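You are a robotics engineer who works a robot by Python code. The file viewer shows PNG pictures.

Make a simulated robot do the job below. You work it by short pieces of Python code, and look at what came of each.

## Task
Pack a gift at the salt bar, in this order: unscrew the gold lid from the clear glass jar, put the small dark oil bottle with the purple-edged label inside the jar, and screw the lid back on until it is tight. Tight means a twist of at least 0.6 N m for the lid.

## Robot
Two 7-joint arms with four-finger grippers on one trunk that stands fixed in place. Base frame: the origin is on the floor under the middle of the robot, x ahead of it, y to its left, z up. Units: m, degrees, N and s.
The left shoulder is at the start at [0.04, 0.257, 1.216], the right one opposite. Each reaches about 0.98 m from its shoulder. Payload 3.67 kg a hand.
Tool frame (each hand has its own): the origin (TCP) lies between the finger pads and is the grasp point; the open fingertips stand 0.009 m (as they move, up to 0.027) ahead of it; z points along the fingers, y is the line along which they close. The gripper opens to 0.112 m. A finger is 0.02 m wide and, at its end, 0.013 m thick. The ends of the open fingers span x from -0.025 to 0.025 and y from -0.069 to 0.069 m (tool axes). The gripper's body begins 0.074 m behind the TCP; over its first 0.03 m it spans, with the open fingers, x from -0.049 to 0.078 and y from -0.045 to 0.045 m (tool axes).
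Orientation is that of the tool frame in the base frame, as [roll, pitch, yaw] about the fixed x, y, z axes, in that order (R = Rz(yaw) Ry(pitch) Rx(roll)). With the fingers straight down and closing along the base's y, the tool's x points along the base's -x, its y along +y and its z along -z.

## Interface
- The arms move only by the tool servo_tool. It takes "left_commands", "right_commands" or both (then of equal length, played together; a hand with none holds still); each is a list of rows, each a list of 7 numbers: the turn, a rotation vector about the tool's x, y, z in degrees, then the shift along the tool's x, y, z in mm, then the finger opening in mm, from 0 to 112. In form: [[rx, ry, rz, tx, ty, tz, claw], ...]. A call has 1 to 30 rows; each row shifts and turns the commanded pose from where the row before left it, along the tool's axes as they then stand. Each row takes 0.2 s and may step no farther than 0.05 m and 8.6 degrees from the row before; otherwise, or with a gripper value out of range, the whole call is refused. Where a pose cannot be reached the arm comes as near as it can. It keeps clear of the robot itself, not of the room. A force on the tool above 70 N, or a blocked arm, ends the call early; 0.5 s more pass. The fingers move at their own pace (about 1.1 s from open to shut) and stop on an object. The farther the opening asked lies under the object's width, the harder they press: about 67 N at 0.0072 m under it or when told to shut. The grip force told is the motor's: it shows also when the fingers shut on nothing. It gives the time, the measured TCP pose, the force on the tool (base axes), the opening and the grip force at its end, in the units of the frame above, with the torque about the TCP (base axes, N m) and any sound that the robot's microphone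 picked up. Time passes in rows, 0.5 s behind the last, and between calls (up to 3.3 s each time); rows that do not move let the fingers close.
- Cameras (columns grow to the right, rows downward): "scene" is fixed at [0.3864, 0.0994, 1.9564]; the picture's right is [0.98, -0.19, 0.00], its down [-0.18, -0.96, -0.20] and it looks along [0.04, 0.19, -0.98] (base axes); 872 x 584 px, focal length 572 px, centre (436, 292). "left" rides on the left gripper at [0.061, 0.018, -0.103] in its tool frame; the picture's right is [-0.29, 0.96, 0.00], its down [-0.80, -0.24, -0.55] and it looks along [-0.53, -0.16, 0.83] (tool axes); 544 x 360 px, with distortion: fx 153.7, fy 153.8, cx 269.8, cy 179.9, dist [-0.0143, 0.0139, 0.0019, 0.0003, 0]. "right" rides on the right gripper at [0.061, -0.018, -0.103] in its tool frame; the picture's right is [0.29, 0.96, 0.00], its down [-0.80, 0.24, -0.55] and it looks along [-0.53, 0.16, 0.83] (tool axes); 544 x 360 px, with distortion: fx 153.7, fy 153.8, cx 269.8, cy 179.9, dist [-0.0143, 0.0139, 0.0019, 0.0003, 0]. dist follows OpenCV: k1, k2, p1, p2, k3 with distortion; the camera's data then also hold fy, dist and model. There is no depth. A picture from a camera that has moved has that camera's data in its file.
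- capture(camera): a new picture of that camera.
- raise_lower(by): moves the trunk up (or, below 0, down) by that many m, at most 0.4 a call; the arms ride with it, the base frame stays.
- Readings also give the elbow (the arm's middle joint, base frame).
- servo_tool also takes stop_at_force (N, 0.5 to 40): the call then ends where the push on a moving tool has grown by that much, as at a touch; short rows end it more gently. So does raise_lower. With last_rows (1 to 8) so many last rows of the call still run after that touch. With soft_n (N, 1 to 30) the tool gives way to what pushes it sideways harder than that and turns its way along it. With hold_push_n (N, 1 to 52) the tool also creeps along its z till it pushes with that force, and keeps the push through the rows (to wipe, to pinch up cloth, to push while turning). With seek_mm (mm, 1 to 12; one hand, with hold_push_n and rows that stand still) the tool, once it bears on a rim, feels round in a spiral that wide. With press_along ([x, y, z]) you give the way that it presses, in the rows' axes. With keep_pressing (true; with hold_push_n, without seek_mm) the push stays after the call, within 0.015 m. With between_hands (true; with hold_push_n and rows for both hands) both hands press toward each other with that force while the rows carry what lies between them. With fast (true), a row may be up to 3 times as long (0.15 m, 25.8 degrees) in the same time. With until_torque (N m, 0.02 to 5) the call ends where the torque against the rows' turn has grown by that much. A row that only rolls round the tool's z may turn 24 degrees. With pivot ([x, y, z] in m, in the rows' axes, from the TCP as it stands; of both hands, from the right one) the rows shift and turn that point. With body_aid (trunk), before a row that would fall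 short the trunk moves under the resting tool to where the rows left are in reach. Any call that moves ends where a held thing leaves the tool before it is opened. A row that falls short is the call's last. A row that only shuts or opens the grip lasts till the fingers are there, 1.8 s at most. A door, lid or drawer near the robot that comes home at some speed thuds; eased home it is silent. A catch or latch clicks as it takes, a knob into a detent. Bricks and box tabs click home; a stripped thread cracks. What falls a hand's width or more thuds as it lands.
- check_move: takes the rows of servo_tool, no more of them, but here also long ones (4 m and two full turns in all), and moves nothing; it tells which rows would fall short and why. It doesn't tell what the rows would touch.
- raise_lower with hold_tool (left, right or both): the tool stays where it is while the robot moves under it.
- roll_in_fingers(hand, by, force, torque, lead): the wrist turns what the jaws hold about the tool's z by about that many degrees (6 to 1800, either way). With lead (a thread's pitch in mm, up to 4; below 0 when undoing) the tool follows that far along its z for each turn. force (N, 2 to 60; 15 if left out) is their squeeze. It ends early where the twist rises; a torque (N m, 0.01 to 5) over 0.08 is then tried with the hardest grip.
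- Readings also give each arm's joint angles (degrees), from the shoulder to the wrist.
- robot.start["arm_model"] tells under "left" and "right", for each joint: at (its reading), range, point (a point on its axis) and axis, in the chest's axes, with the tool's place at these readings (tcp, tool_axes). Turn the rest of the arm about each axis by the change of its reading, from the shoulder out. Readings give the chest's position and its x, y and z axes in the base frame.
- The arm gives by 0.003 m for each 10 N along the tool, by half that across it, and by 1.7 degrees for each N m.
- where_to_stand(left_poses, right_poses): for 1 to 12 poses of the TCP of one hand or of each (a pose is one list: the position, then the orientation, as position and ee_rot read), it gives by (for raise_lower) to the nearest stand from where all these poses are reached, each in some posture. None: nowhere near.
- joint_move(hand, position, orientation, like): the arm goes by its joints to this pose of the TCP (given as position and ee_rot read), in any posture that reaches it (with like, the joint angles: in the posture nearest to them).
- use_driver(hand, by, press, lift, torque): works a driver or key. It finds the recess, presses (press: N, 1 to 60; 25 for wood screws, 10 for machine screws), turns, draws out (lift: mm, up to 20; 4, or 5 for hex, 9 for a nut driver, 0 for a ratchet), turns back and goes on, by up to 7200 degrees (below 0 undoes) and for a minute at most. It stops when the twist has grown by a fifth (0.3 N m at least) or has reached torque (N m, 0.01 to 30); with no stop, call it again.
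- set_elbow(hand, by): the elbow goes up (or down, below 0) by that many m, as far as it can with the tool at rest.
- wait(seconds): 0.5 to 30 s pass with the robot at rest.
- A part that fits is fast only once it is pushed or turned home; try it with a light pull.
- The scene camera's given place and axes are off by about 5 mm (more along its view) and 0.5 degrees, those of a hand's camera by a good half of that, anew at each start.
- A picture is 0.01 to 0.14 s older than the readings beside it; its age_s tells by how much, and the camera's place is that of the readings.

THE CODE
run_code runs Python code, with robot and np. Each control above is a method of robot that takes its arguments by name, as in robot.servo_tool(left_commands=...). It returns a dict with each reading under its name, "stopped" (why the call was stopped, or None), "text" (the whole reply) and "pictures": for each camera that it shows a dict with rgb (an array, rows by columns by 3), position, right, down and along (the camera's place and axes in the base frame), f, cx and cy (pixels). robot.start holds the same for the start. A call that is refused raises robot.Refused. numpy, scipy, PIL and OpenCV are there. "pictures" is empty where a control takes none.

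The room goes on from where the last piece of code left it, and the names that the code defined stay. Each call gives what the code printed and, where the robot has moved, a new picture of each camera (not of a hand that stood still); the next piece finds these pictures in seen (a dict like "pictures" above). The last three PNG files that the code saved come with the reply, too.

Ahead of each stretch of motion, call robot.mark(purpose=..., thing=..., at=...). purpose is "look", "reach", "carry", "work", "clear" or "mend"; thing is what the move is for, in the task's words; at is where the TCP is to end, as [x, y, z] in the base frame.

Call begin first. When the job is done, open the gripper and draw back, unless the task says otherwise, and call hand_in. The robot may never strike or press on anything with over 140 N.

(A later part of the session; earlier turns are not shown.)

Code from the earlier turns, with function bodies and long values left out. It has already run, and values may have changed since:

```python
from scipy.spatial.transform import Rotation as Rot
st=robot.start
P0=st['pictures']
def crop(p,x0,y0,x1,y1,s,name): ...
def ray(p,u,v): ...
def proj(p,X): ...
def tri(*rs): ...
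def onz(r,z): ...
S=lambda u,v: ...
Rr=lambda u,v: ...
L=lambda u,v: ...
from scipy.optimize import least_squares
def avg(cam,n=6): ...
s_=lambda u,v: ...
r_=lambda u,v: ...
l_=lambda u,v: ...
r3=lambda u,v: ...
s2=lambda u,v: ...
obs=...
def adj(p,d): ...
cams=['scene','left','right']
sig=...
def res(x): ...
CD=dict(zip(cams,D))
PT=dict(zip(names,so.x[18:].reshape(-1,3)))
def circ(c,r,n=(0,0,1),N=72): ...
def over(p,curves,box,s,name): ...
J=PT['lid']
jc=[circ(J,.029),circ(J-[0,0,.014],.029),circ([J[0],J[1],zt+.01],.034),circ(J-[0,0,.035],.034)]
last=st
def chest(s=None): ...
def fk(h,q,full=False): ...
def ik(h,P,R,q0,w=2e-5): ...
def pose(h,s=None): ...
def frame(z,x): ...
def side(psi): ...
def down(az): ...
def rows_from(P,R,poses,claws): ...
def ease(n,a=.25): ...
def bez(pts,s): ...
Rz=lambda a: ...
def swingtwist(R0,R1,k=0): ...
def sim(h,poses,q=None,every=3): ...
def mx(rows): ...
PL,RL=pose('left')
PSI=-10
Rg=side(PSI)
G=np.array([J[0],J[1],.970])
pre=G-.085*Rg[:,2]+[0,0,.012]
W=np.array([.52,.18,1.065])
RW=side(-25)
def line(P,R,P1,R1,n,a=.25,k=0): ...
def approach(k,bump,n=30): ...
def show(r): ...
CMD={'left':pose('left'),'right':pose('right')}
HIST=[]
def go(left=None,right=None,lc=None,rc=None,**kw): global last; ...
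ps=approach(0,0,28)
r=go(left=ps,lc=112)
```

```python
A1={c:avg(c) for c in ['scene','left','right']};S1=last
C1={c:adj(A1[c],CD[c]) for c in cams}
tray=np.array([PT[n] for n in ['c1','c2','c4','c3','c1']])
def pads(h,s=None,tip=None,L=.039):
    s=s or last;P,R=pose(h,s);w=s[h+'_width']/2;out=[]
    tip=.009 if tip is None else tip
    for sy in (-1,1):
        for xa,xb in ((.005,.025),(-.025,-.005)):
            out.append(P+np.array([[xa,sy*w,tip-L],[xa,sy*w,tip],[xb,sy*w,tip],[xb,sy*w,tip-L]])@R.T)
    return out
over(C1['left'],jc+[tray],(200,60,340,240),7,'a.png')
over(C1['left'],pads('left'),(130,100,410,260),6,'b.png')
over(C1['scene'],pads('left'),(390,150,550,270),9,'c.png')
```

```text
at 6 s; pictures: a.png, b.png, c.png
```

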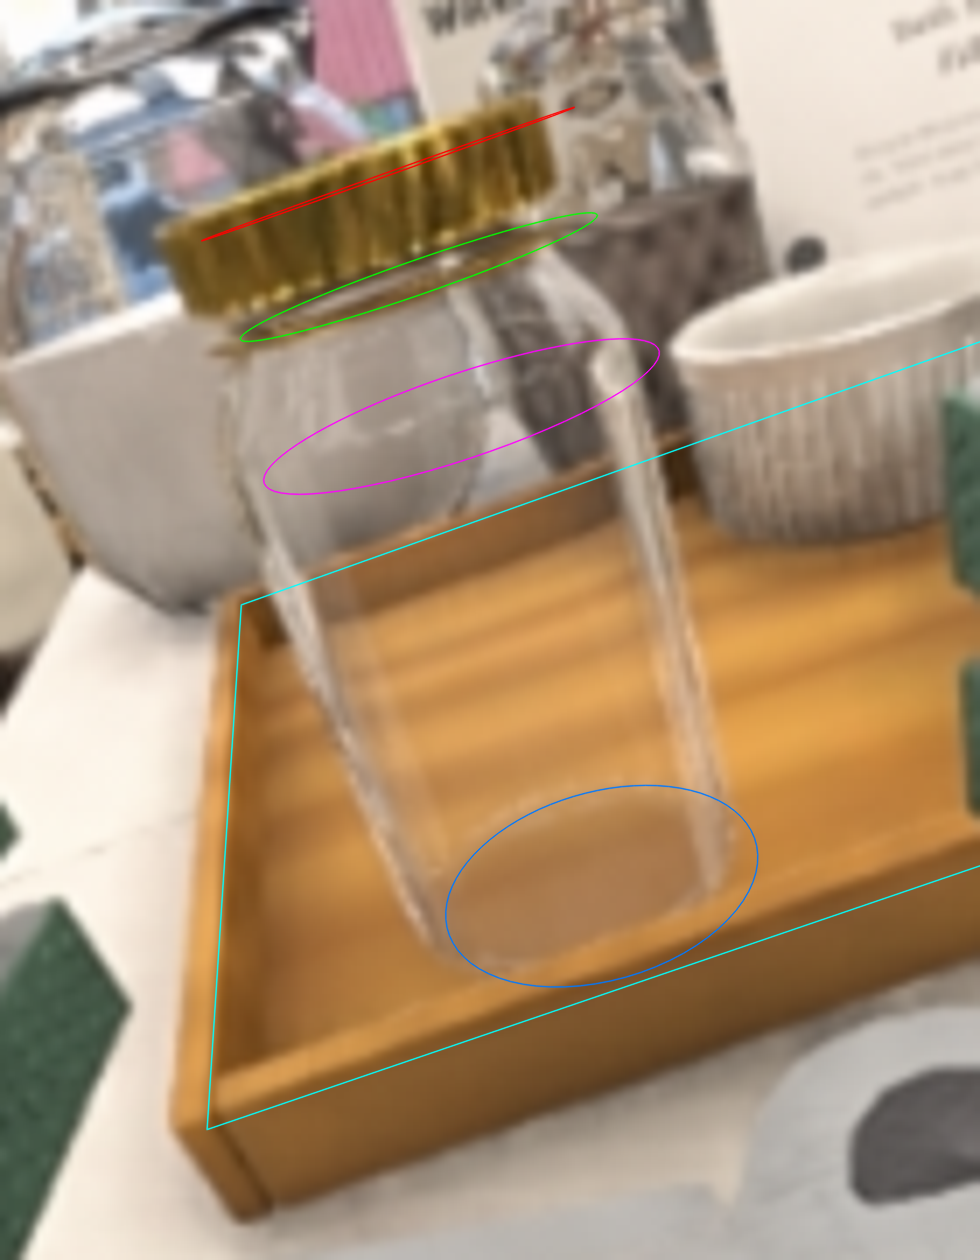

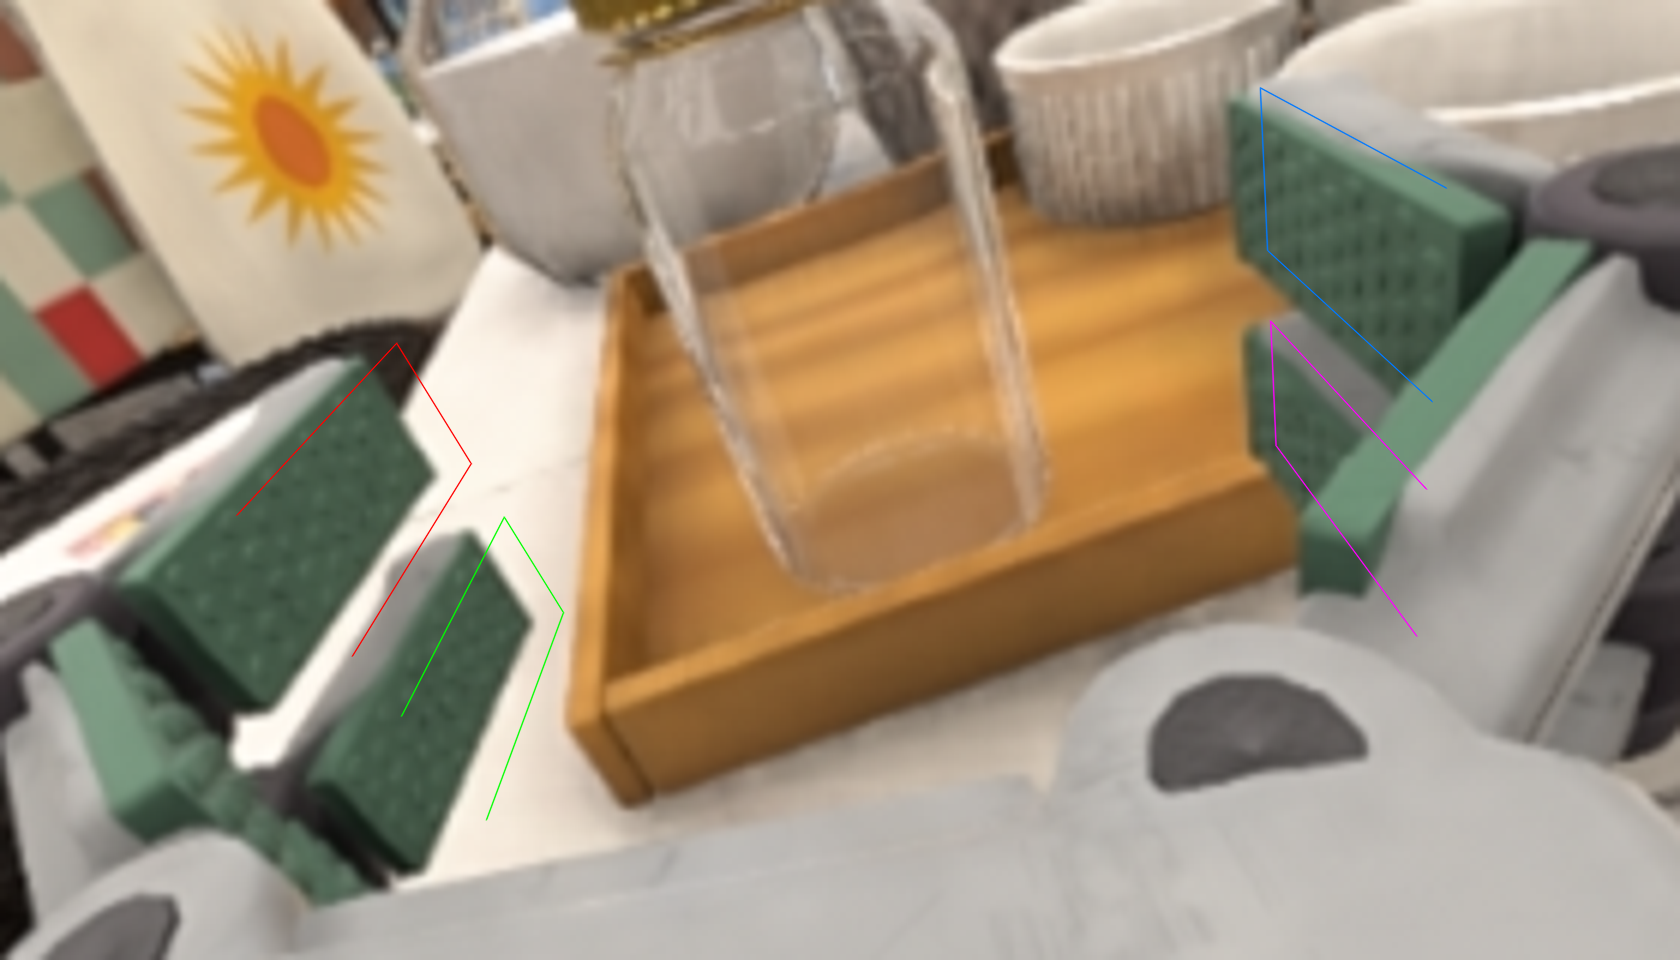

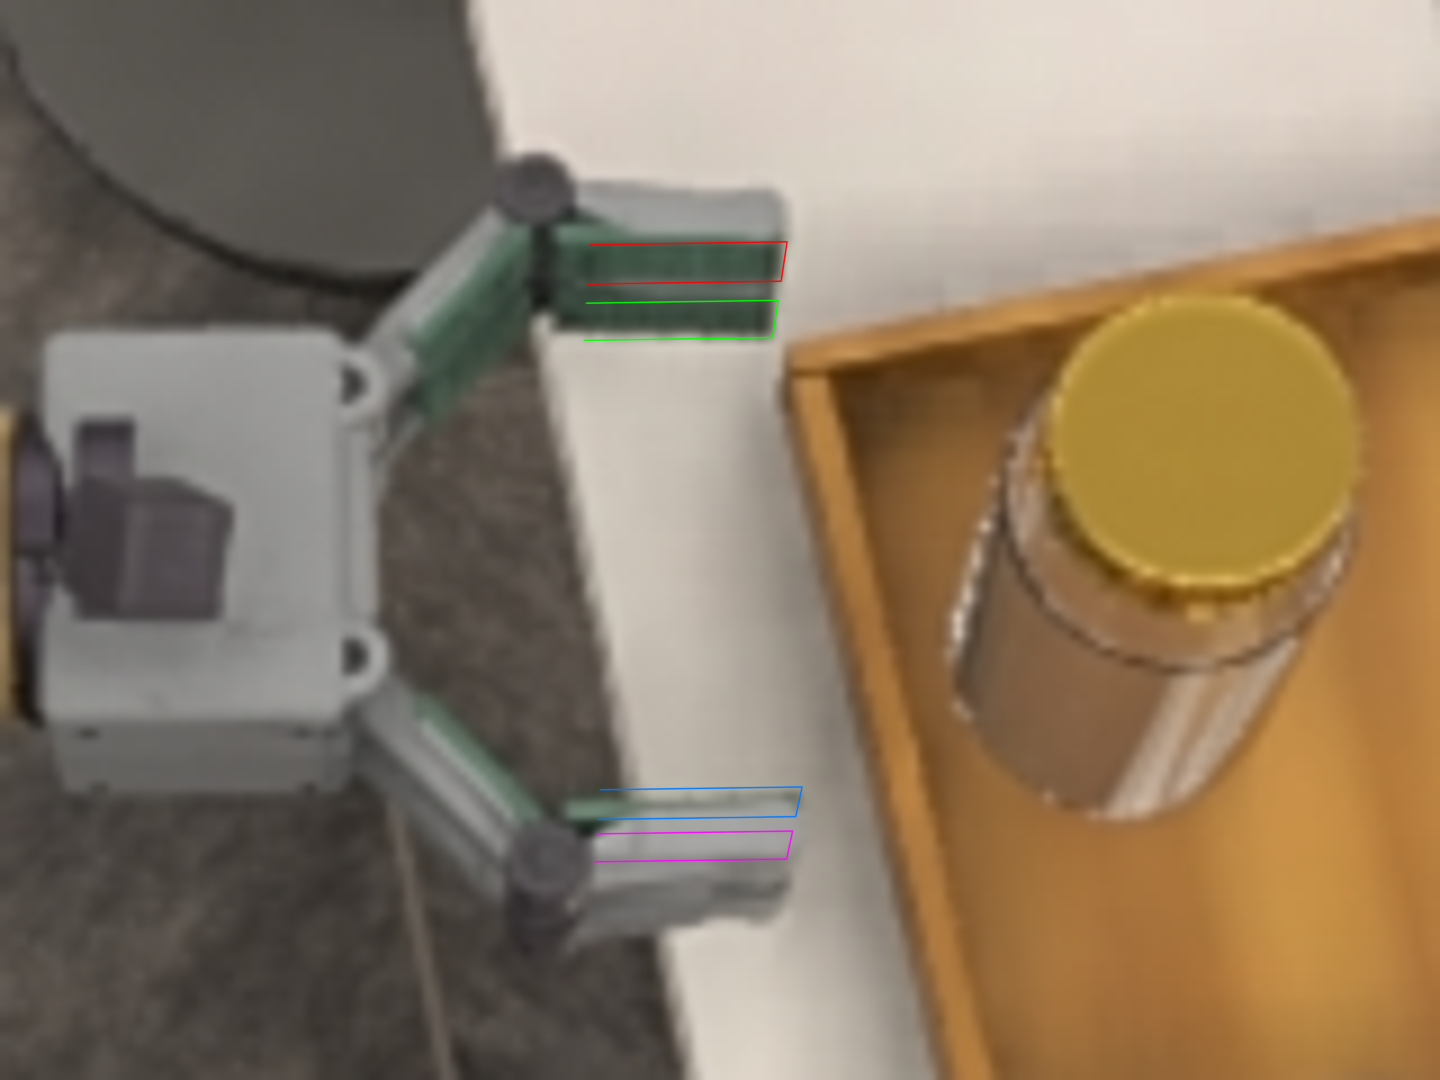

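```python
cv=lambda x0,y0,s:(lambda u,v:(x0+u/s-.5,y0+v/s-.5))
VIEWS={'scene':('scene',P0['scene']),'left':('left',P0['left']),'right':('right',P0['right']),'left1':('left',A1['left'])}
c=cv(200,60,7)
obs['c1']['left1']=c(170,1120);obs['c2']['left1']=c(218,600)
obs['c1b']={'left1':c(240,1224)}
obs['lid']['left1']=c(349,166)
c=cv(130,100,6);d=cv(0,0,3);e=cv(390,150,9)
padobs=[('left1','left',S1,[(.025,-1,0,c(362,360)),(.005,-1,0,c(437,476)),(-.005,-1,0,c(473,531)),(-.025,-1,0,c(532,624)),(.025,-1,1,c(135,586)),(.005,-1,1,c(268,708)),(-.025,-1,1,c(418,875)),(.025,1,0,c(1229,98)),(.005,1,0,c(1238,258)),(-.005,1,0,c(1243,330)),(-.025,1,0,c(1250,452)),(.025,1,1,c(1463,229))]),
('right','right',st,[(.025,-1,0,d(598,369)),(.005,-1,0,d(596,447)),(-.005,-1,0,d(594,483)),(-.025,-1,0,d(591,543)),(.025,-1,1,d(470,437)),(.025,1,0,d(1040,502)),(.005,1,0,d(1004,558)),(-.005,1,0,d(985,587)),(-.025,1,0,d(955,633)),(.025,1,1,d(1160,622)),(.005,1,1,d(1094,683)),(-.025,1,1,d(1015,766))]),
('scene','left',S1,[(.025,-1,0,e(786,235)),(-.025,-1,0,e(772,332)),(.025,1,0,e(799,790)),(-.025,-1,1,e(553,328))])]
def BA():
    global CD,PT,PADG
    names=list(obs)
    X0=np.array([PT.get(n,[.55,.3,.95]) for n in names])
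    def res(x):
        D=dict(zip(cams,x[:18].reshape(3,6)));g=x[18:22];X=x[22:].reshape(-1,3);r=[]
        C={v:adj(p,D[c]) for v,(c,p) in VIEWS.items()}
        for c in cams: r+=list(D[c]/sig[c]/1.3)
        r+=[(g[0]-.009)/.0006,(g[1]-.045)/.005,g[2]/.0005,g[3]/.0005]
        for n,p in zip(names,X):
            for c,uv in obs[n].items(): r+=list((proj(C[c],p)[0]-uv)/0.5)
        for v,h,s,l in padobs:
            P,R=pose(h,s)
            for xx,sy,b,uv in l:
                r+=list((proj(C[v],P+R@[xx+np.sign(xx)*g[3],sy*(s[h+'_width']/2+g[2]),g[0]-b*g[1]])[0]-uv)/.5)
        d=dict(zip(names,X))
        for a,b in [('c1','c2'),('c2','c3'),('c3','c4'),('cup1','cup2'),('cup2','cup3'),('t1','t2'),('t1','c1b')]: r.append((d[a][2]-d[b][2])/.0005)
        r+=list((d['c1']-d['c1b'])[:2]/.0005)
        return np.array(r)
    so=least_squares(res,np.r_[np.zeros(18),.009,.045,0,0,X0.ravel()],loss='soft_l1',f_scale=2)
    D=so.x[:18].reshape(3,6);print(D,so.cost,len(so.fun),so.x[18:22]);PADG=so.x[18:22]
    cov=np.sqrt(np.diag(np.linalg.inv(so.jac.T@so.jac)))[22:].reshape(-1,3)
    for n,p,c in zip(names,so.x[22:].reshape(-1,3),cov): print(n,p,c)
    CD=dict(zip(cams,D));PT=dict(zip(names,so.x[22:].reshape(-1,3)))
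BA()
C1={c:adj(A1[c],CD[c]) for c in cams}
J=PT['lid'];B=PT['bt'];zt=PT['t1'][2]
jc=[circ(J,.0298),circ(J-[0,0,.013],.0298),circ([J[0],J[1],zt+.008],.035),circ(J-[0,0,.035],.035)]
over(C1['left'],jc+[np.array([PT[n] for n in ['c1','c2','c4','c3','c1','c1b']])],(200,60,340,240),7,'a.png')
over(C1['right'],pads('right',tip=PADG[0],L=PADG[1]),(130,100,410,270),6,'b.png')
over(C1['scene'],jc+pads('left',tip=PADG[0],L=PADG[1]),(390,150,550,270),9,'c.png')
```

```text
[[-0.0024  0.0078 -0.0074  0.0067 -0.0102 -0.0052]
 [ 0.0054  0.0012 -0.002  -0.0071 -0.0066 -0.0012]
 [-0.0007 -0.0013  0.0022  0.0032  0.0054 -0.0016]] 91.73401428051427 149 [0.0078 0.0466 0.0015 0.0002]
lid [0.5841 0.4139 1.0426] [0.0011 0.0005 0.0006]
c1 [0.5271 0.4908 0.9287] [0.0013 0.0007 0.0011]
c2 [0.7941 0.496  0.9287] [0.0019 0.0013 0.0011]
c3 [0.5305 0.1228 0.9286] [0.0014 0.0012 0.0012]
c4 [0.7994 0.1282 0.9286] [0.002  0.0014 0.0013]
cup1 [0.595  0.2497 0.9615] [0.0014 0.001  0.0021]
cup2 [0.7403 0.2747 0.9615] [0.0017 0.0011 0.002 ]
cup3 [0.6852 0.1844 0.9615] [0.0017 0.0012 0.0021]
bt [0.5501 0.0794 0.9777] [0.0021 0.0012 0.0059]
t1 [0.4786 0.6339 0.9013] [0.0013 0.0015 0.0016]
t2 [0.6879 0.6335 0.9012] [0.0018 0.0017 0.0016]
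c1b [0.5271 0.4908 0.9013] [0.0014 0.0008 0.0015]
at 6 s; pictures: a.png, b.png, c.png
```

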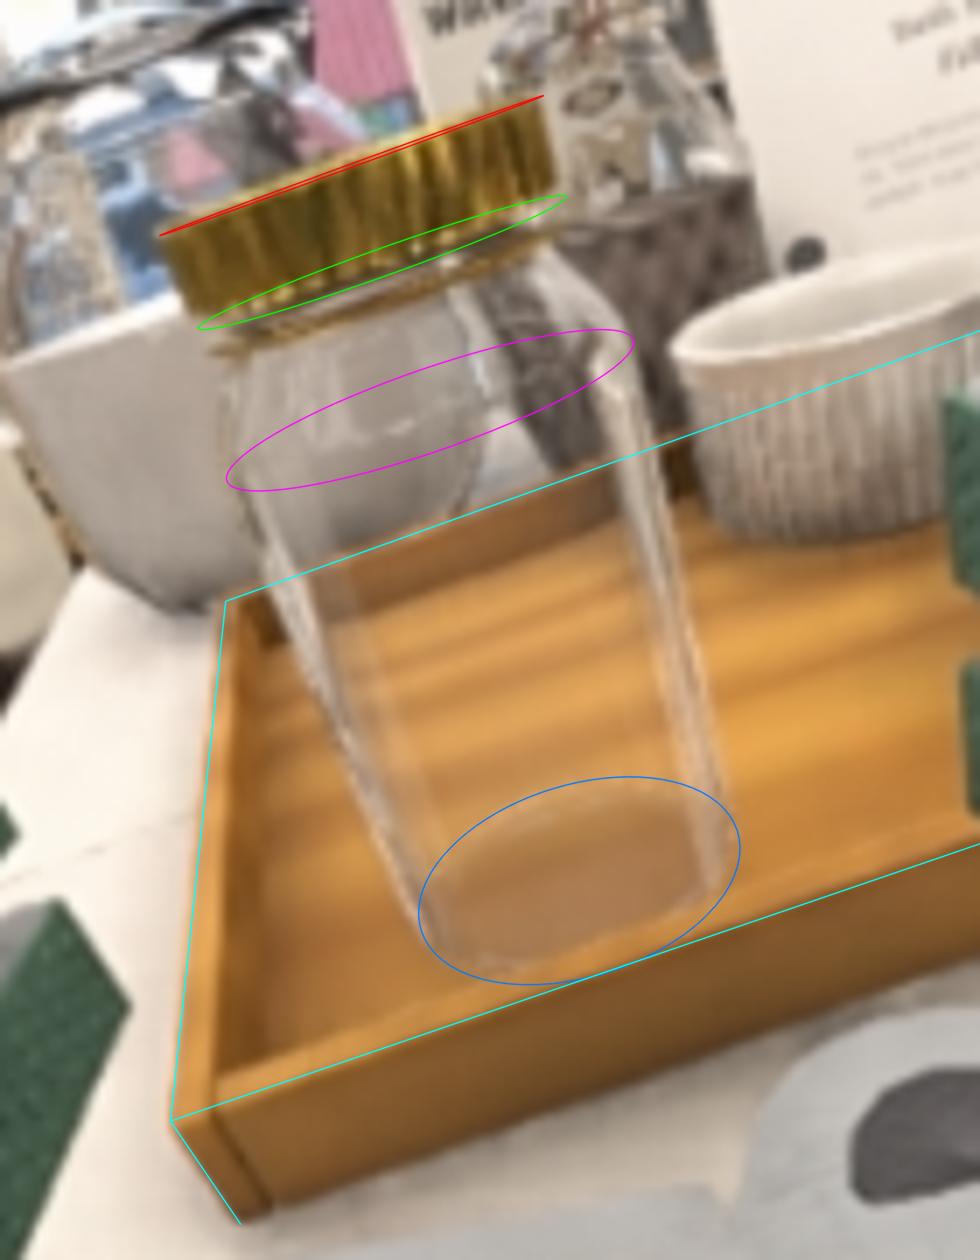

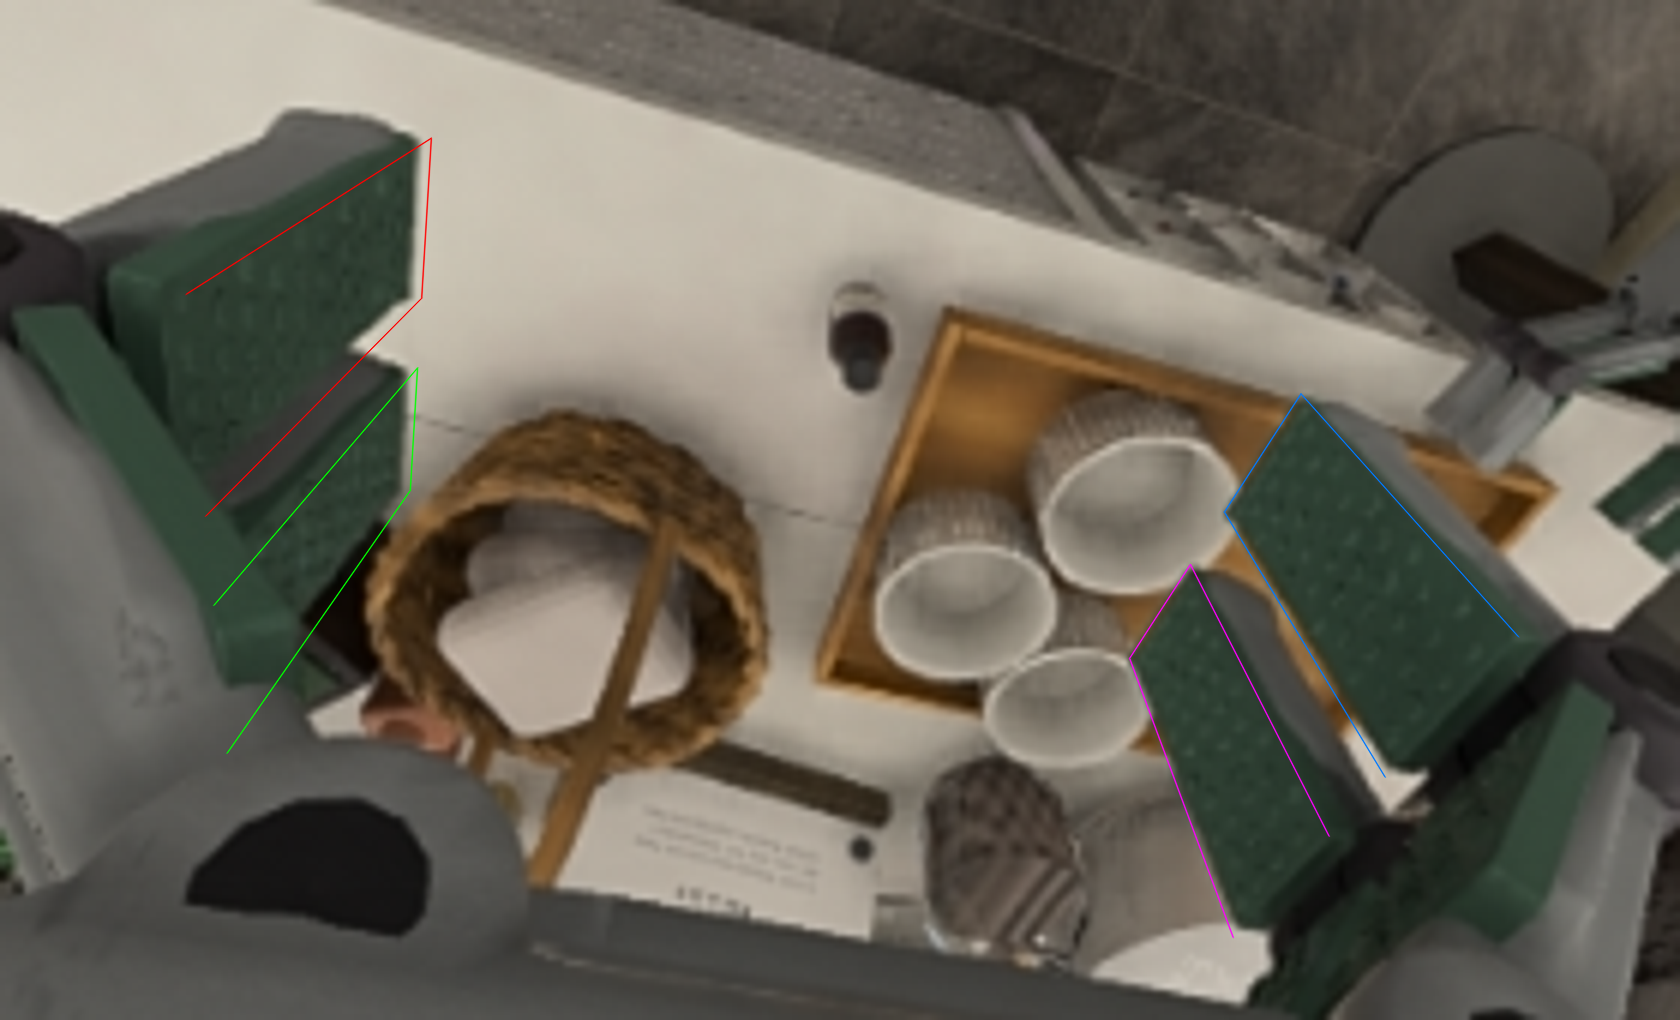

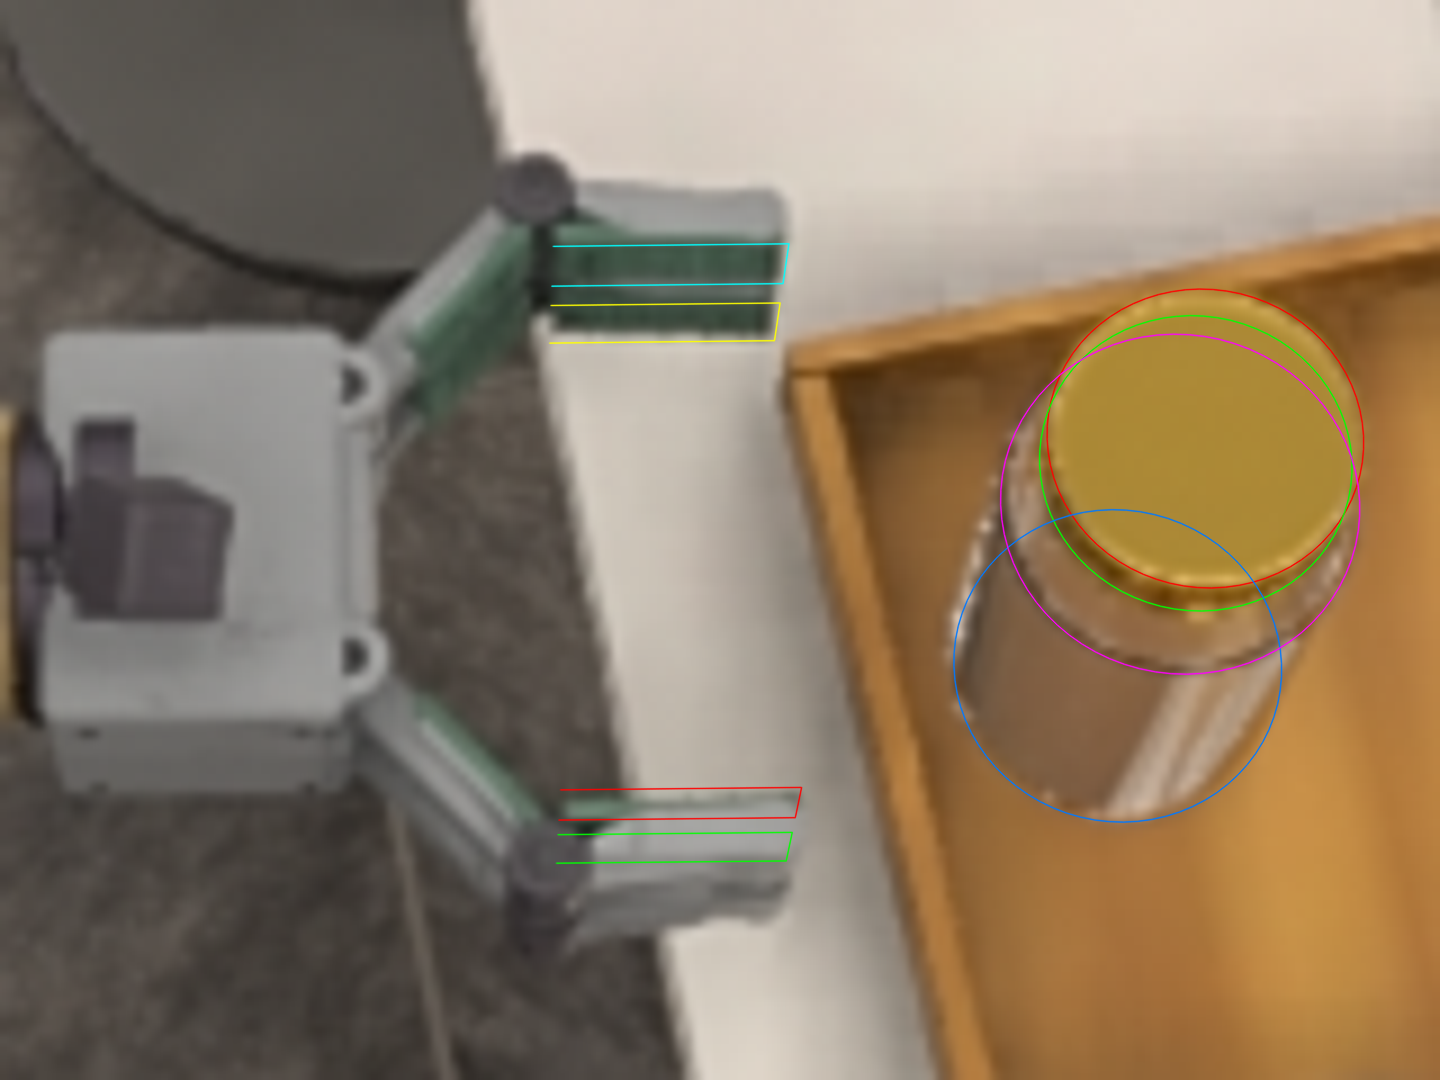

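```python
def BA(verbose=True):
    global CD,PT,PADG
    names=list(obs)
    X0=np.array([PT.get(n,[.55,.3,.95]) for n in names])
    def res(x):
        D=dict(zip(cams,x[:18].reshape(3,6)));g=x[18:24];X=x[24:].reshape(-1,3);r=[]
        C={v:adj(p,D[c]) for v,(c,p) in VIEWS.items()}
        for c in cams: r+=list(D[c]/sig[c]/1.3)
        r+=[(g[0]-.009)/.002,(g[1]-.045)/.005,g[2]/.003,g[3]/.001,g[4]/.002,g[5]/.0007]
        for n,p in zip(names,X):
            for c,uv in obs[n].items(): r+=list((proj(C[c],p)[0]-uv)/0.5)
        for v,h,s,l in padobs:
            P,R=pose(h,s)
            for xx,sy,b,uv in l:
                r+=list((proj(C[v],P+R@[xx+np.sign(xx)*g[3]+g[5],g[4]+sy*(s[h+'_width']/2+g[2]),g[0]-b*g[1]])[0]-uv)/.5)
        d=dict(zip(names,X))
        for a,b in [('c1','c2'),('c2','c3'),('c3','c4'),('cup1','cup2'),('cup2','cup3'),('t1','t2'),('t1','c1b')]: r.append((d[a][2]-d[b][2])/.0005)
        r+=list((d['c1']-d['c1b'])[:2]/.0005)
        return np.array(r)
    so=least_squares(res,np.r_[np.zeros(18),.009,.045,0,0,0,0,X0.ravel()],loss='soft_l1',f_scale=2)
    D=so.x[:18].reshape(3,6);print(D,so.cost,len(so.fun),so.x[18:24]);PADG=so.x[18:24]
    cov=np.sqrt(np.diag(np.linalg.inv(so.jac.T@so.jac)));print(cov[18:24]);cov=cov[24:].reshape(-1,3)
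    if verbose:
        for n,p,c in zip(names,so.x[24:].reshape(-1,3),cov): print(n,p,c)
    CD=dict(zip(cams,D));PT=dict(zip(names,so.x[24:].reshape(-1,3)))
BA()
for h,s,p in (('left',S1,A1['left']),('left',st,P0['left']),('right',st,P0['right']),('right',S1,A1['right'])):
    P,R=pose(h,s);print(h,R.T@(p['position']-P),R.T@p['along'],R.T@p['right'])
```

```text
[[-0.0026  0.0058 -0.0156  0.0052 -0.0119 -0.005 ]
 [ 0.0029  0.0035 -0.0043 -0.0027 -0.0009 -0.0007]
 [-0.003  -0.0003 -0.0006  0.0057  0.0083 -0.0018]] 80.36568795654411 151 [ 0.0064  0.0472  0.0022  0.0003 -0.002  -0.0004]
[0.0011 0.0004 0.0004 0.0002 0.0007 0.0007]
lid [0.5837 0.4157 1.0432] [0.0013 0.0008 0.0009]
c1 [0.5257 0.4929 0.9286] [0.0015 0.0009 0.0013]
c2 [0.7948 0.4977 0.9286] [0.0021 0.0013 0.0014]
c3 [0.5297 0.1222 0.9284] [0.0015 0.0013 0.0014]
c4 [0.8003 0.1279 0.9283] [0.0022 0.0014 0.0015]
cup1 [0.5948 0.2502 0.9609] [0.0016 0.001  0.0022]
cup2 [0.741  0.2754 0.9609] [0.002  0.0012 0.0022]
cup3 [0.6857 0.1844 0.9609] [0.0019 0.0012 0.0022]
bt [0.5494 0.0785 0.9783] [0.0022 0.0012 0.006 ]
t1 [0.4771 0.6366 0.9013] [0.0016 0.0016 0.0017]
t2 [0.6876 0.6362 0.9012] [0.002  0.0018 0.0018]
c1b [0.5257 0.4929 0.9013] [0.0016 0.001  0.0017]
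left [ 0.0605  0.0168 -0.1019] [-0.531  -0.1599  0.8321] [-0.287   0.9579  0.0011]
left [ 0.0599  0.0187 -0.1027] [-0.5309 -0.1584  0.8324] [-0.2878  0.9577 -0.0012]
right [ 0.0621 -0.0184 -0.1027] [-0.5297  0.1574  0.8336] [0.2874 0.9578 0.0018]
right [ 0.0621 -0.0185 -0.1028] [-0.5289  0.158   0.8339] [0.2874 0.9578 0.0007]
at 6 s; pictures: none, as the robot has not moved
```

```python
G=np.array([.5840,.4150,.972])
P,R=CMD['left']
ps=line(P,R,G,Rg,8)+[(G,Rg)]*4
cl=[112,112,110,106,102,98,94,90,82,74,66,55]
r=go(left=ps,lc=cl)
```

```text
left err mm [ 0.6 -1.3  0.3] deg [-0.1  0.  -0.1]
stopped: None t 10.0
left [0.5846, 0.4137, 0.9723] [81.7, -89.9, 88.2] F [-0.2, 0.2, -0.2] T [0.0, -0.02, -0.01] w 0.0677 g 66.9 q [39.1, 90.0, -75.8, 117.8, 109.7, 38.9, 147.8]
right [0.4287, 0.0326, 1.2649] [-179.9, -0.1, 180.0] F [-0.5, 0.2, 0.3] T [0.01, -0.01, 0.03] w 0.112 g 0.0 q [112.3, 18.9, -75.8, 96.2, -65.6, 107.8, -96.2]
chest [0.0045, 0.003, 1.2155]
left_mean force : [-0.01, -0.18, -0.17]
right_mean force : [-0.03, 0.01, -0.04]
left joints allow a turn about the tool's z of : [320.0, -20.0]
at 10 s; pictures: scene, left
```

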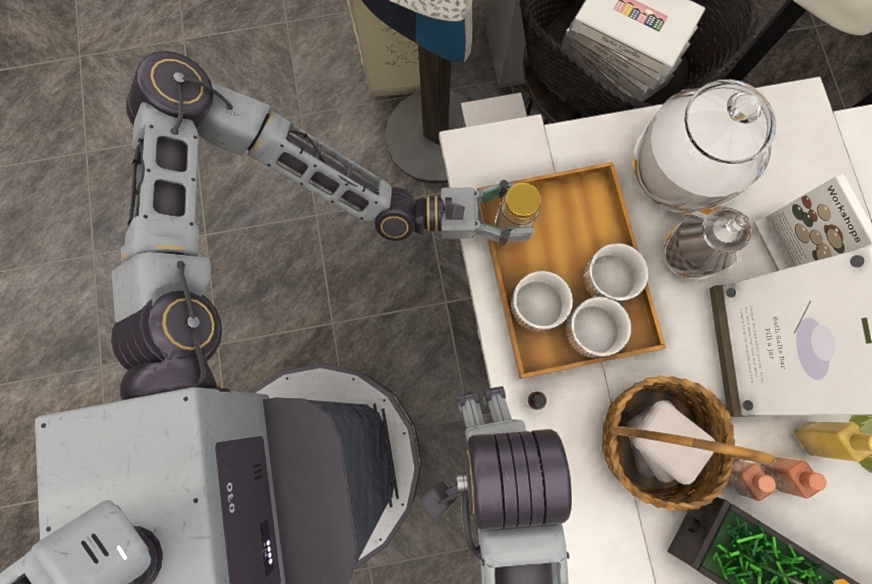

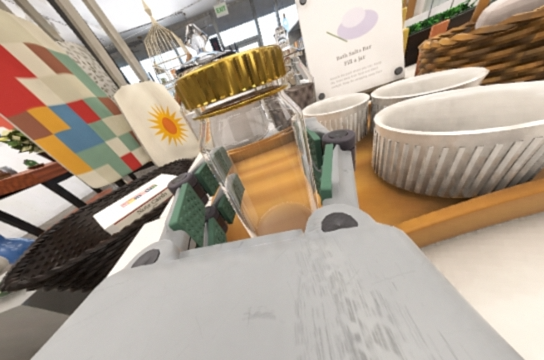

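```python
A2={c:avg(c) for c in ['scene','left']};S2=last
C2={c:adj(A2[c],CD[c]) for c in A2}
def goldfit(p,uv,rad=30):
    x0,y0=int(uv[0])-rad,int(uv[1])-rad
    im=p['rgb'][y0:y0+2*rad,x0:x0+2*rad].astype(np.float32);return im
a=goldfit(A1['scene'],(523,198),16).mean(2);b=goldfit(A2['scene'],(523,198),16).mean(2)
P,R=pose('left');print(R.T@(A2['left']['position']-P))
J2=np.array([.5840,.4148,1.043])
jc=[circ(J2,.0295),circ(J2-[0,0,.012],.0295),circ([J2[0],J2[1],.909],.035),circ(J2-[0,0,.035],.035),circ(J2-[0,0,.018],.029)]
over(C2['left'],jc,(160,30,370,250),6,'a.png')
over(C2['scene'],jc,(440,160,560,260),11,'b.png')
over(adj(A1['scene'],CD['scene']),jc,(440,160,560,260),11,'c.png')
qr=np.array(last['right_joint angles'])
for w in [(.54,.18),(.54,.14),(.52,.16),(.55,.10)]:
    q,e=ik('right',np.array([*w,1.065+.071+.014]),down(180),qr);print(w,q.round(0),round(e,4))
    for psi in (-25,-40):
        q,e=ik('left',np.array([*w,1.065]),side(psi),np.array(last['left_joint angles']));print('   L',psi,q.round(0),round(e,4))
```

```text
[ 0.0616  0.019  -0.1043]
(0.54, 0.18) [ 105.   -8.  -87.   61.  -77.   98. -110.] 0.0
   L -25 [ 50.  79. -76. 138. 139.  37. 110.] 0.0
   L -40 [ 47.  83. -71. 132. 108.  18. 144.] 0.0
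(0.54, 0.14) [ 105.   -1.  -87.   69.  -77.   98. -109.] 0.0
   L -25 [ 54.  72. -80. 138. 144.  42. 103.] 0.0
   L -40 [ 53.  77. -77. 133. 125.  20. 125.] 0.0
(0.52, 0.16) [ 105.   -3.  -86.   70.  -77.   98. -106.] 0.0
   L -25 [ 49.  78. -78. 141. 141.  41. 106.] 0.0
   L -40 [ 47.  82. -73. 135. 116.  20. 133.] 0.0
(0.55, 0.1) [ 104.    5.  -86.   73.  -78.   99. -110.] 0.0
   L -25 [ 57.  64. -83. 135. 148.  47.  98.] 0.0
   L -40 [ 60.  70. -84. 131. 136.  24. 114.] 0.0
at 10 s; pictures: a.png, b.png, c.png
```

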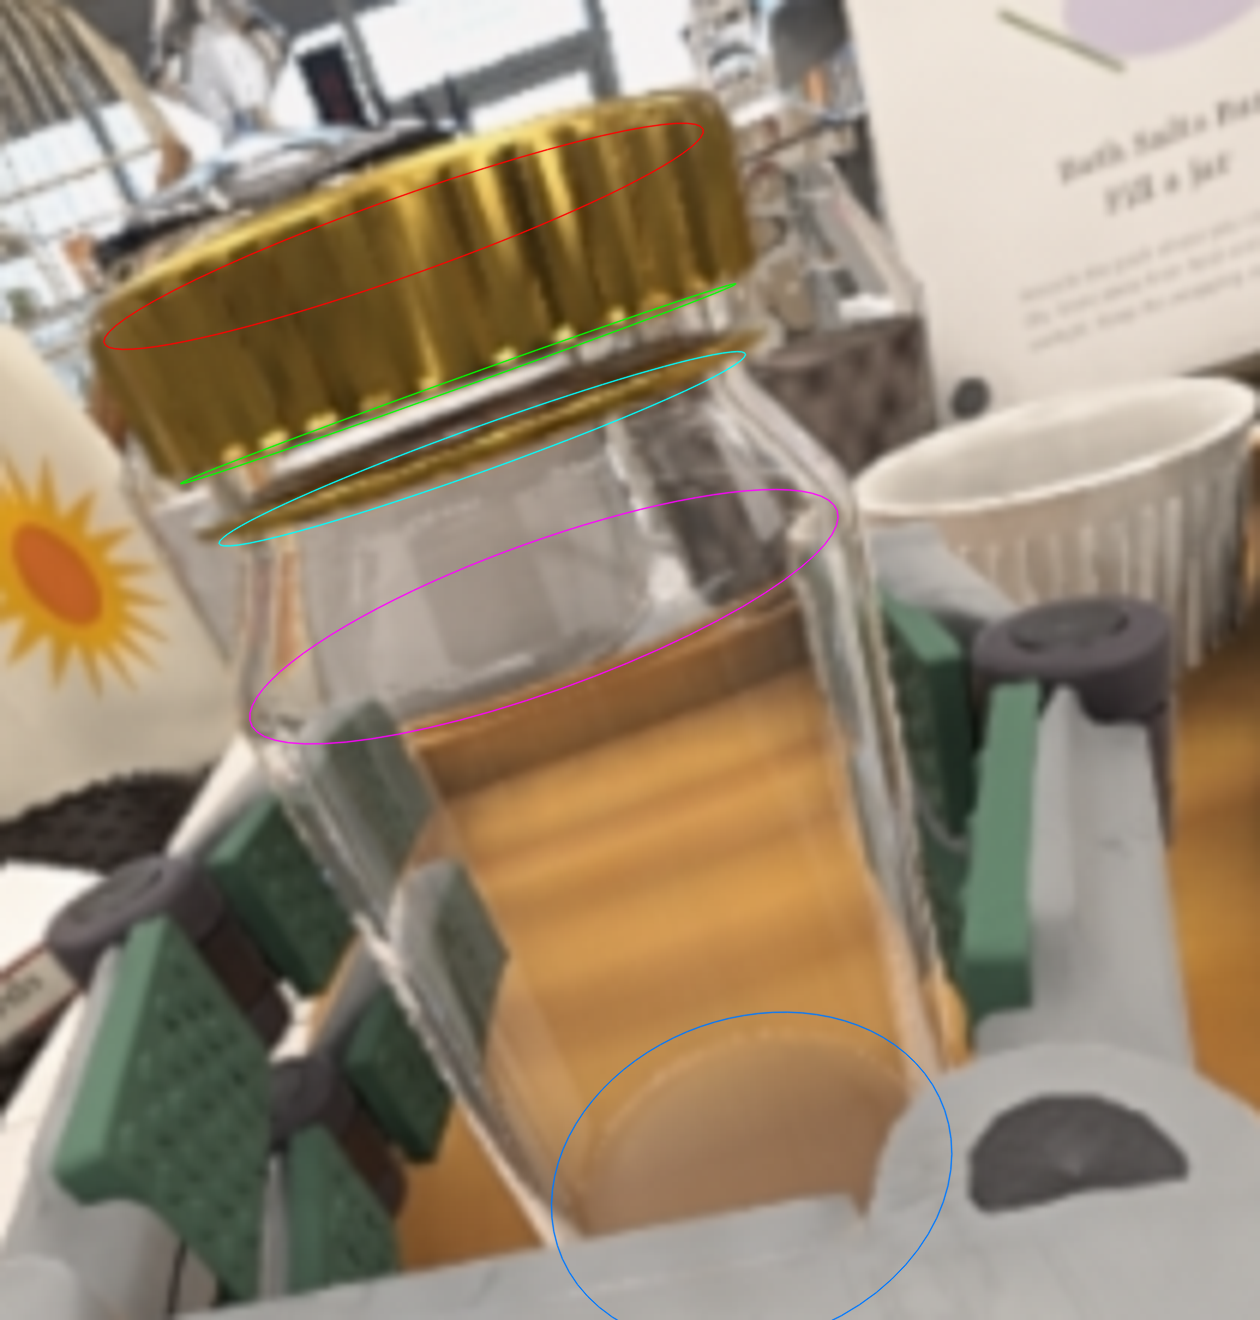

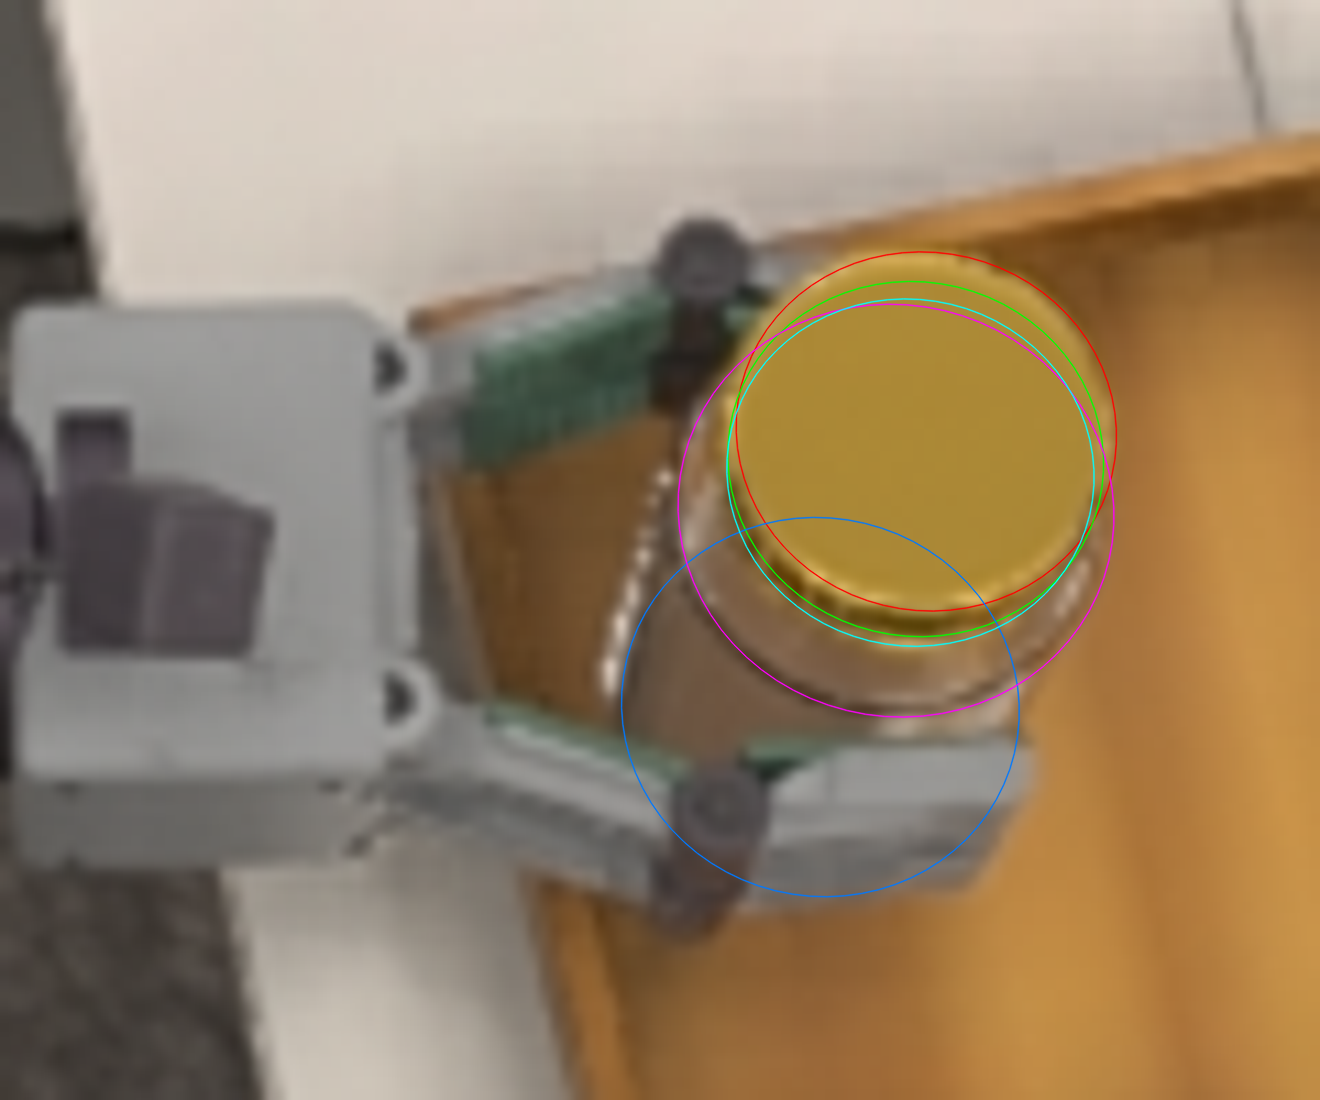

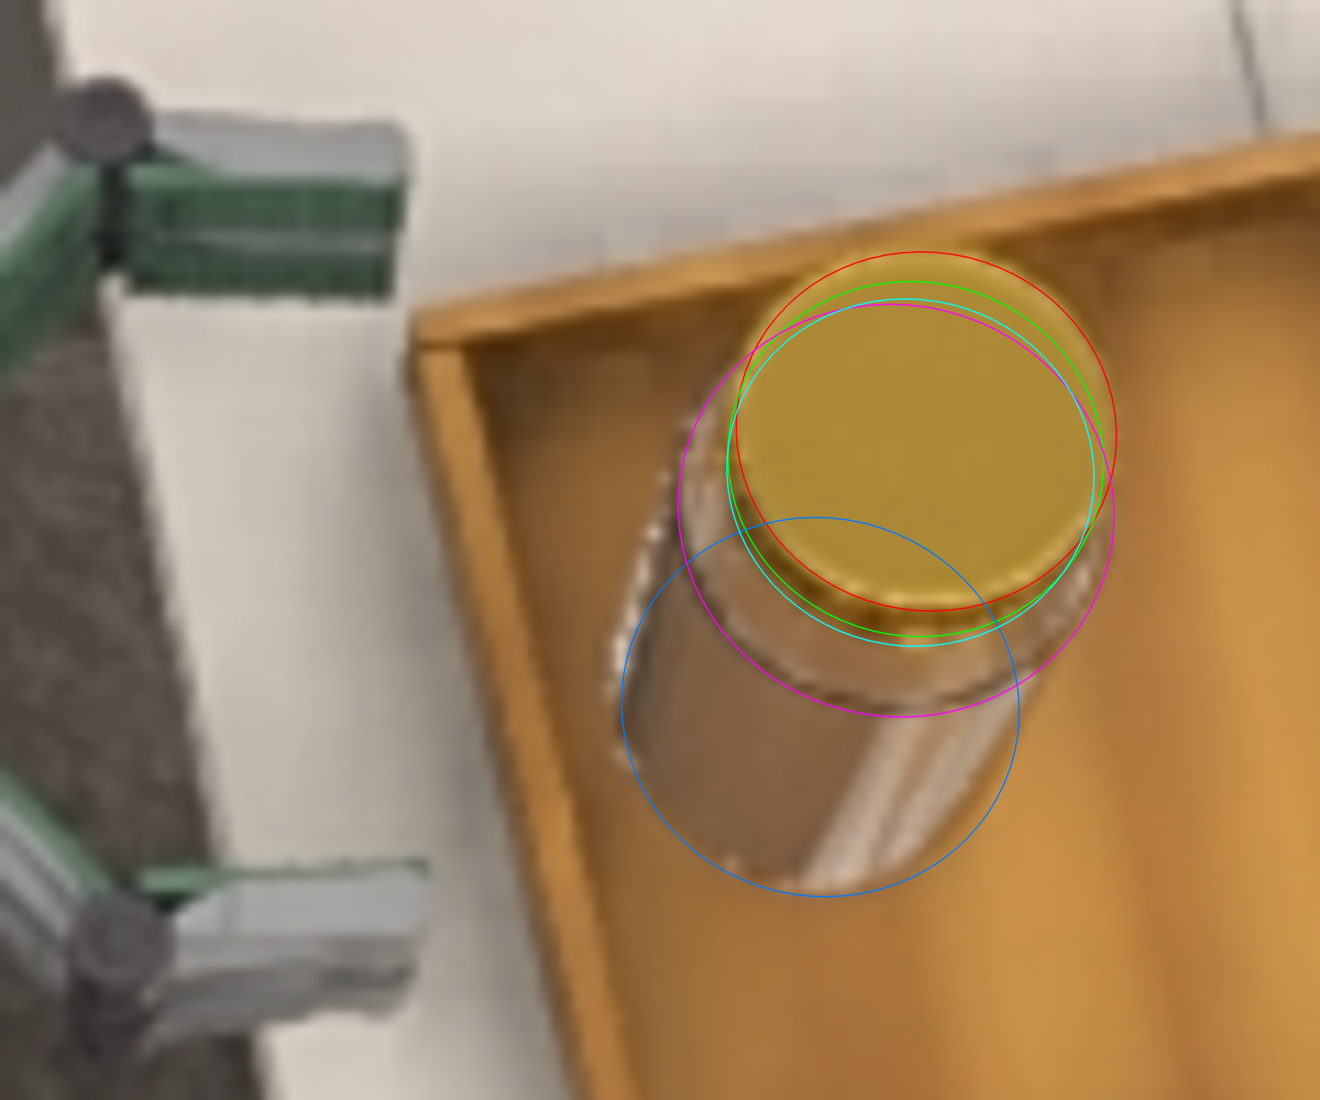

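```python
W=np.array([.535,.185,1.06]);RW=side(-32)
LIDT=np.array([.072,0,-.001])
lidW=W+RW@LIDT
n=30
PL,RL=CMD['left'];PR,RR=CMD['right']
f,_=swingtwist(RL,RW)
psL=[(bez([PL,PL+[0,0,.11],[.57,.36,1.06],W],s),f(s**2)) for s in ease(26,.3)]+[(W,RW)]*4
hov=lidW+[0,0,.05]
AZ1=-40
f2,tw=swingtwist(RR,down(AZ1),1);print(tw)
psR=[(bez([PR,[.50,.14,1.25],hov],s),f2(s2)) for s,s2 in zip(ease(30,.3),ease(30,.12))]
rl=rows_from(PL,RL,psL,55);rr=rows_from(PR,RR,psR,80);print(mx(rl),mx(rr))
sim('left',psL,every=5);sim('right',psR,every=5)
print(robot.check_move(left_commands=rl,right_commands=rr)['text'])
gr=lidW+[0,0,.013]
exR=psR[2::3]+[(gr,down(-80))]+[(gr,down(a)) for a in range(-60,231,20)]
exL=psL[2::3]+[(W,RW)]*(len(exR)-10)
print(robot.check_move(left_commands=rows_from(PL,RL,exL,55),right_commands=rows_from(PR,RR,exR,[80]*11+[60]*(len(exR)-11)))['text'])
```

```text
219.99999999999997
(np.float64(1.8572020057162089), np.float64(20.96552283478933)) (np.float64(8.333334192696743), np.float64(10.977032770114743))
0 [ 39.  89. -76. 117. 109.  39. 148.] dq 1 e 0.0000 tcp [0.58 0.41 0.97] wr [0.37 0.45 0.97] el [0.07 0.61 1.19]
5 [ 41.  93. -74. 120. 113.  36. 147.] dq 1 e 0.0000 tcp [0.58 0.41 1.01] wr [0.37 0.45 1.01] el [0.06 0.61 1.21]
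10 [ 43.  96. -71. 125. 117.  32. 144.] dq 1 e 0.0000 tcp [0.58 0.39 1.05] wr [0.36 0.44 1.05] el [0.05 0.61 1.23]
15 [ 44.  94. -70. 130. 119.  29. 140.] dq 1 e 0.0000 tcp [0.56 0.32 1.06] wr [0.35 0.4  1.06] el [0.05 0.61 1.22]
20 [ 44.  87. -70. 134. 123.  27. 129.] dq 2 e 0.0000 tcp [0.54 0.23 1.06] wr [0.35 0.33 1.06] el [0.08 0.61 1.19]
25 [ 44.  82. -71. 136. 127.  27. 122.] dq 0 e 0.0000 tcp [0.54 0.18 1.06] wr [0.35 0.3  1.06] el [0.1  0.6  1.17]
29 [ 44.  82. -71. 136. 127.  27. 122.] dq 0 e 0.0000 tcp [0.54 0.18 1.06] wr [0.35 0.3  1.06] el [0.1  0.6  1.17]
0 [112.  18. -76.  95. -66. 108. -96.] dq 1 e 0.0000 tcp [0.43 0.03 1.26] wr [0.43 0.03 1.49] el [ 0.36 -0.34  1.35]
5 [116.  16. -81.  91. -64. 104. -64.] dq 8 e 0.0000 tcp [0.44 0.05 1.26] wr [0.44 0.05 1.48] el [ 0.35 -0.32  1.37]
10 [119.   9. -87.  82. -62. 100. -27.] dq 7 e 0.0000 tcp [0.47 0.09 1.25] wr [0.47 0.09 1.47] el [ 0.35 -0.28  1.39]
15 [121.   2. -94.  73. -60.  96.  10.] dq 7 e 0.0000 tcp [0.5  0.13 1.23] wr [0.5  0.13 1.45] el [ 0.34 -0.23  1.39]
20 [ 121.   -5. -100.   64.  -56.   93.   47.] dq 8 e 0.0000 tcp [0.52 0.16 1.21] wr [0.52 0.16 1.43] el [ 0.34 -0.19  1.39]
25 [ 122.  -10. -106.   59.  -52.   90.   86.] dq 8 e 0.0000 tcp [0.53 0.18 1.19] wr [0.53 0.18 1.41] el [ 0.33 -0.17  1.39]
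29 [ 123.  -11. -109.   58.  -49.   89.  103.] dq 1 e 0.0000 tcp [0.53 0.19 1.18] wr [0.53 0.19 1.4 ] el [ 0.33 -0.16  1.39]
every row is in reach
every row is in reach
at 10 s; pictures: scene
```

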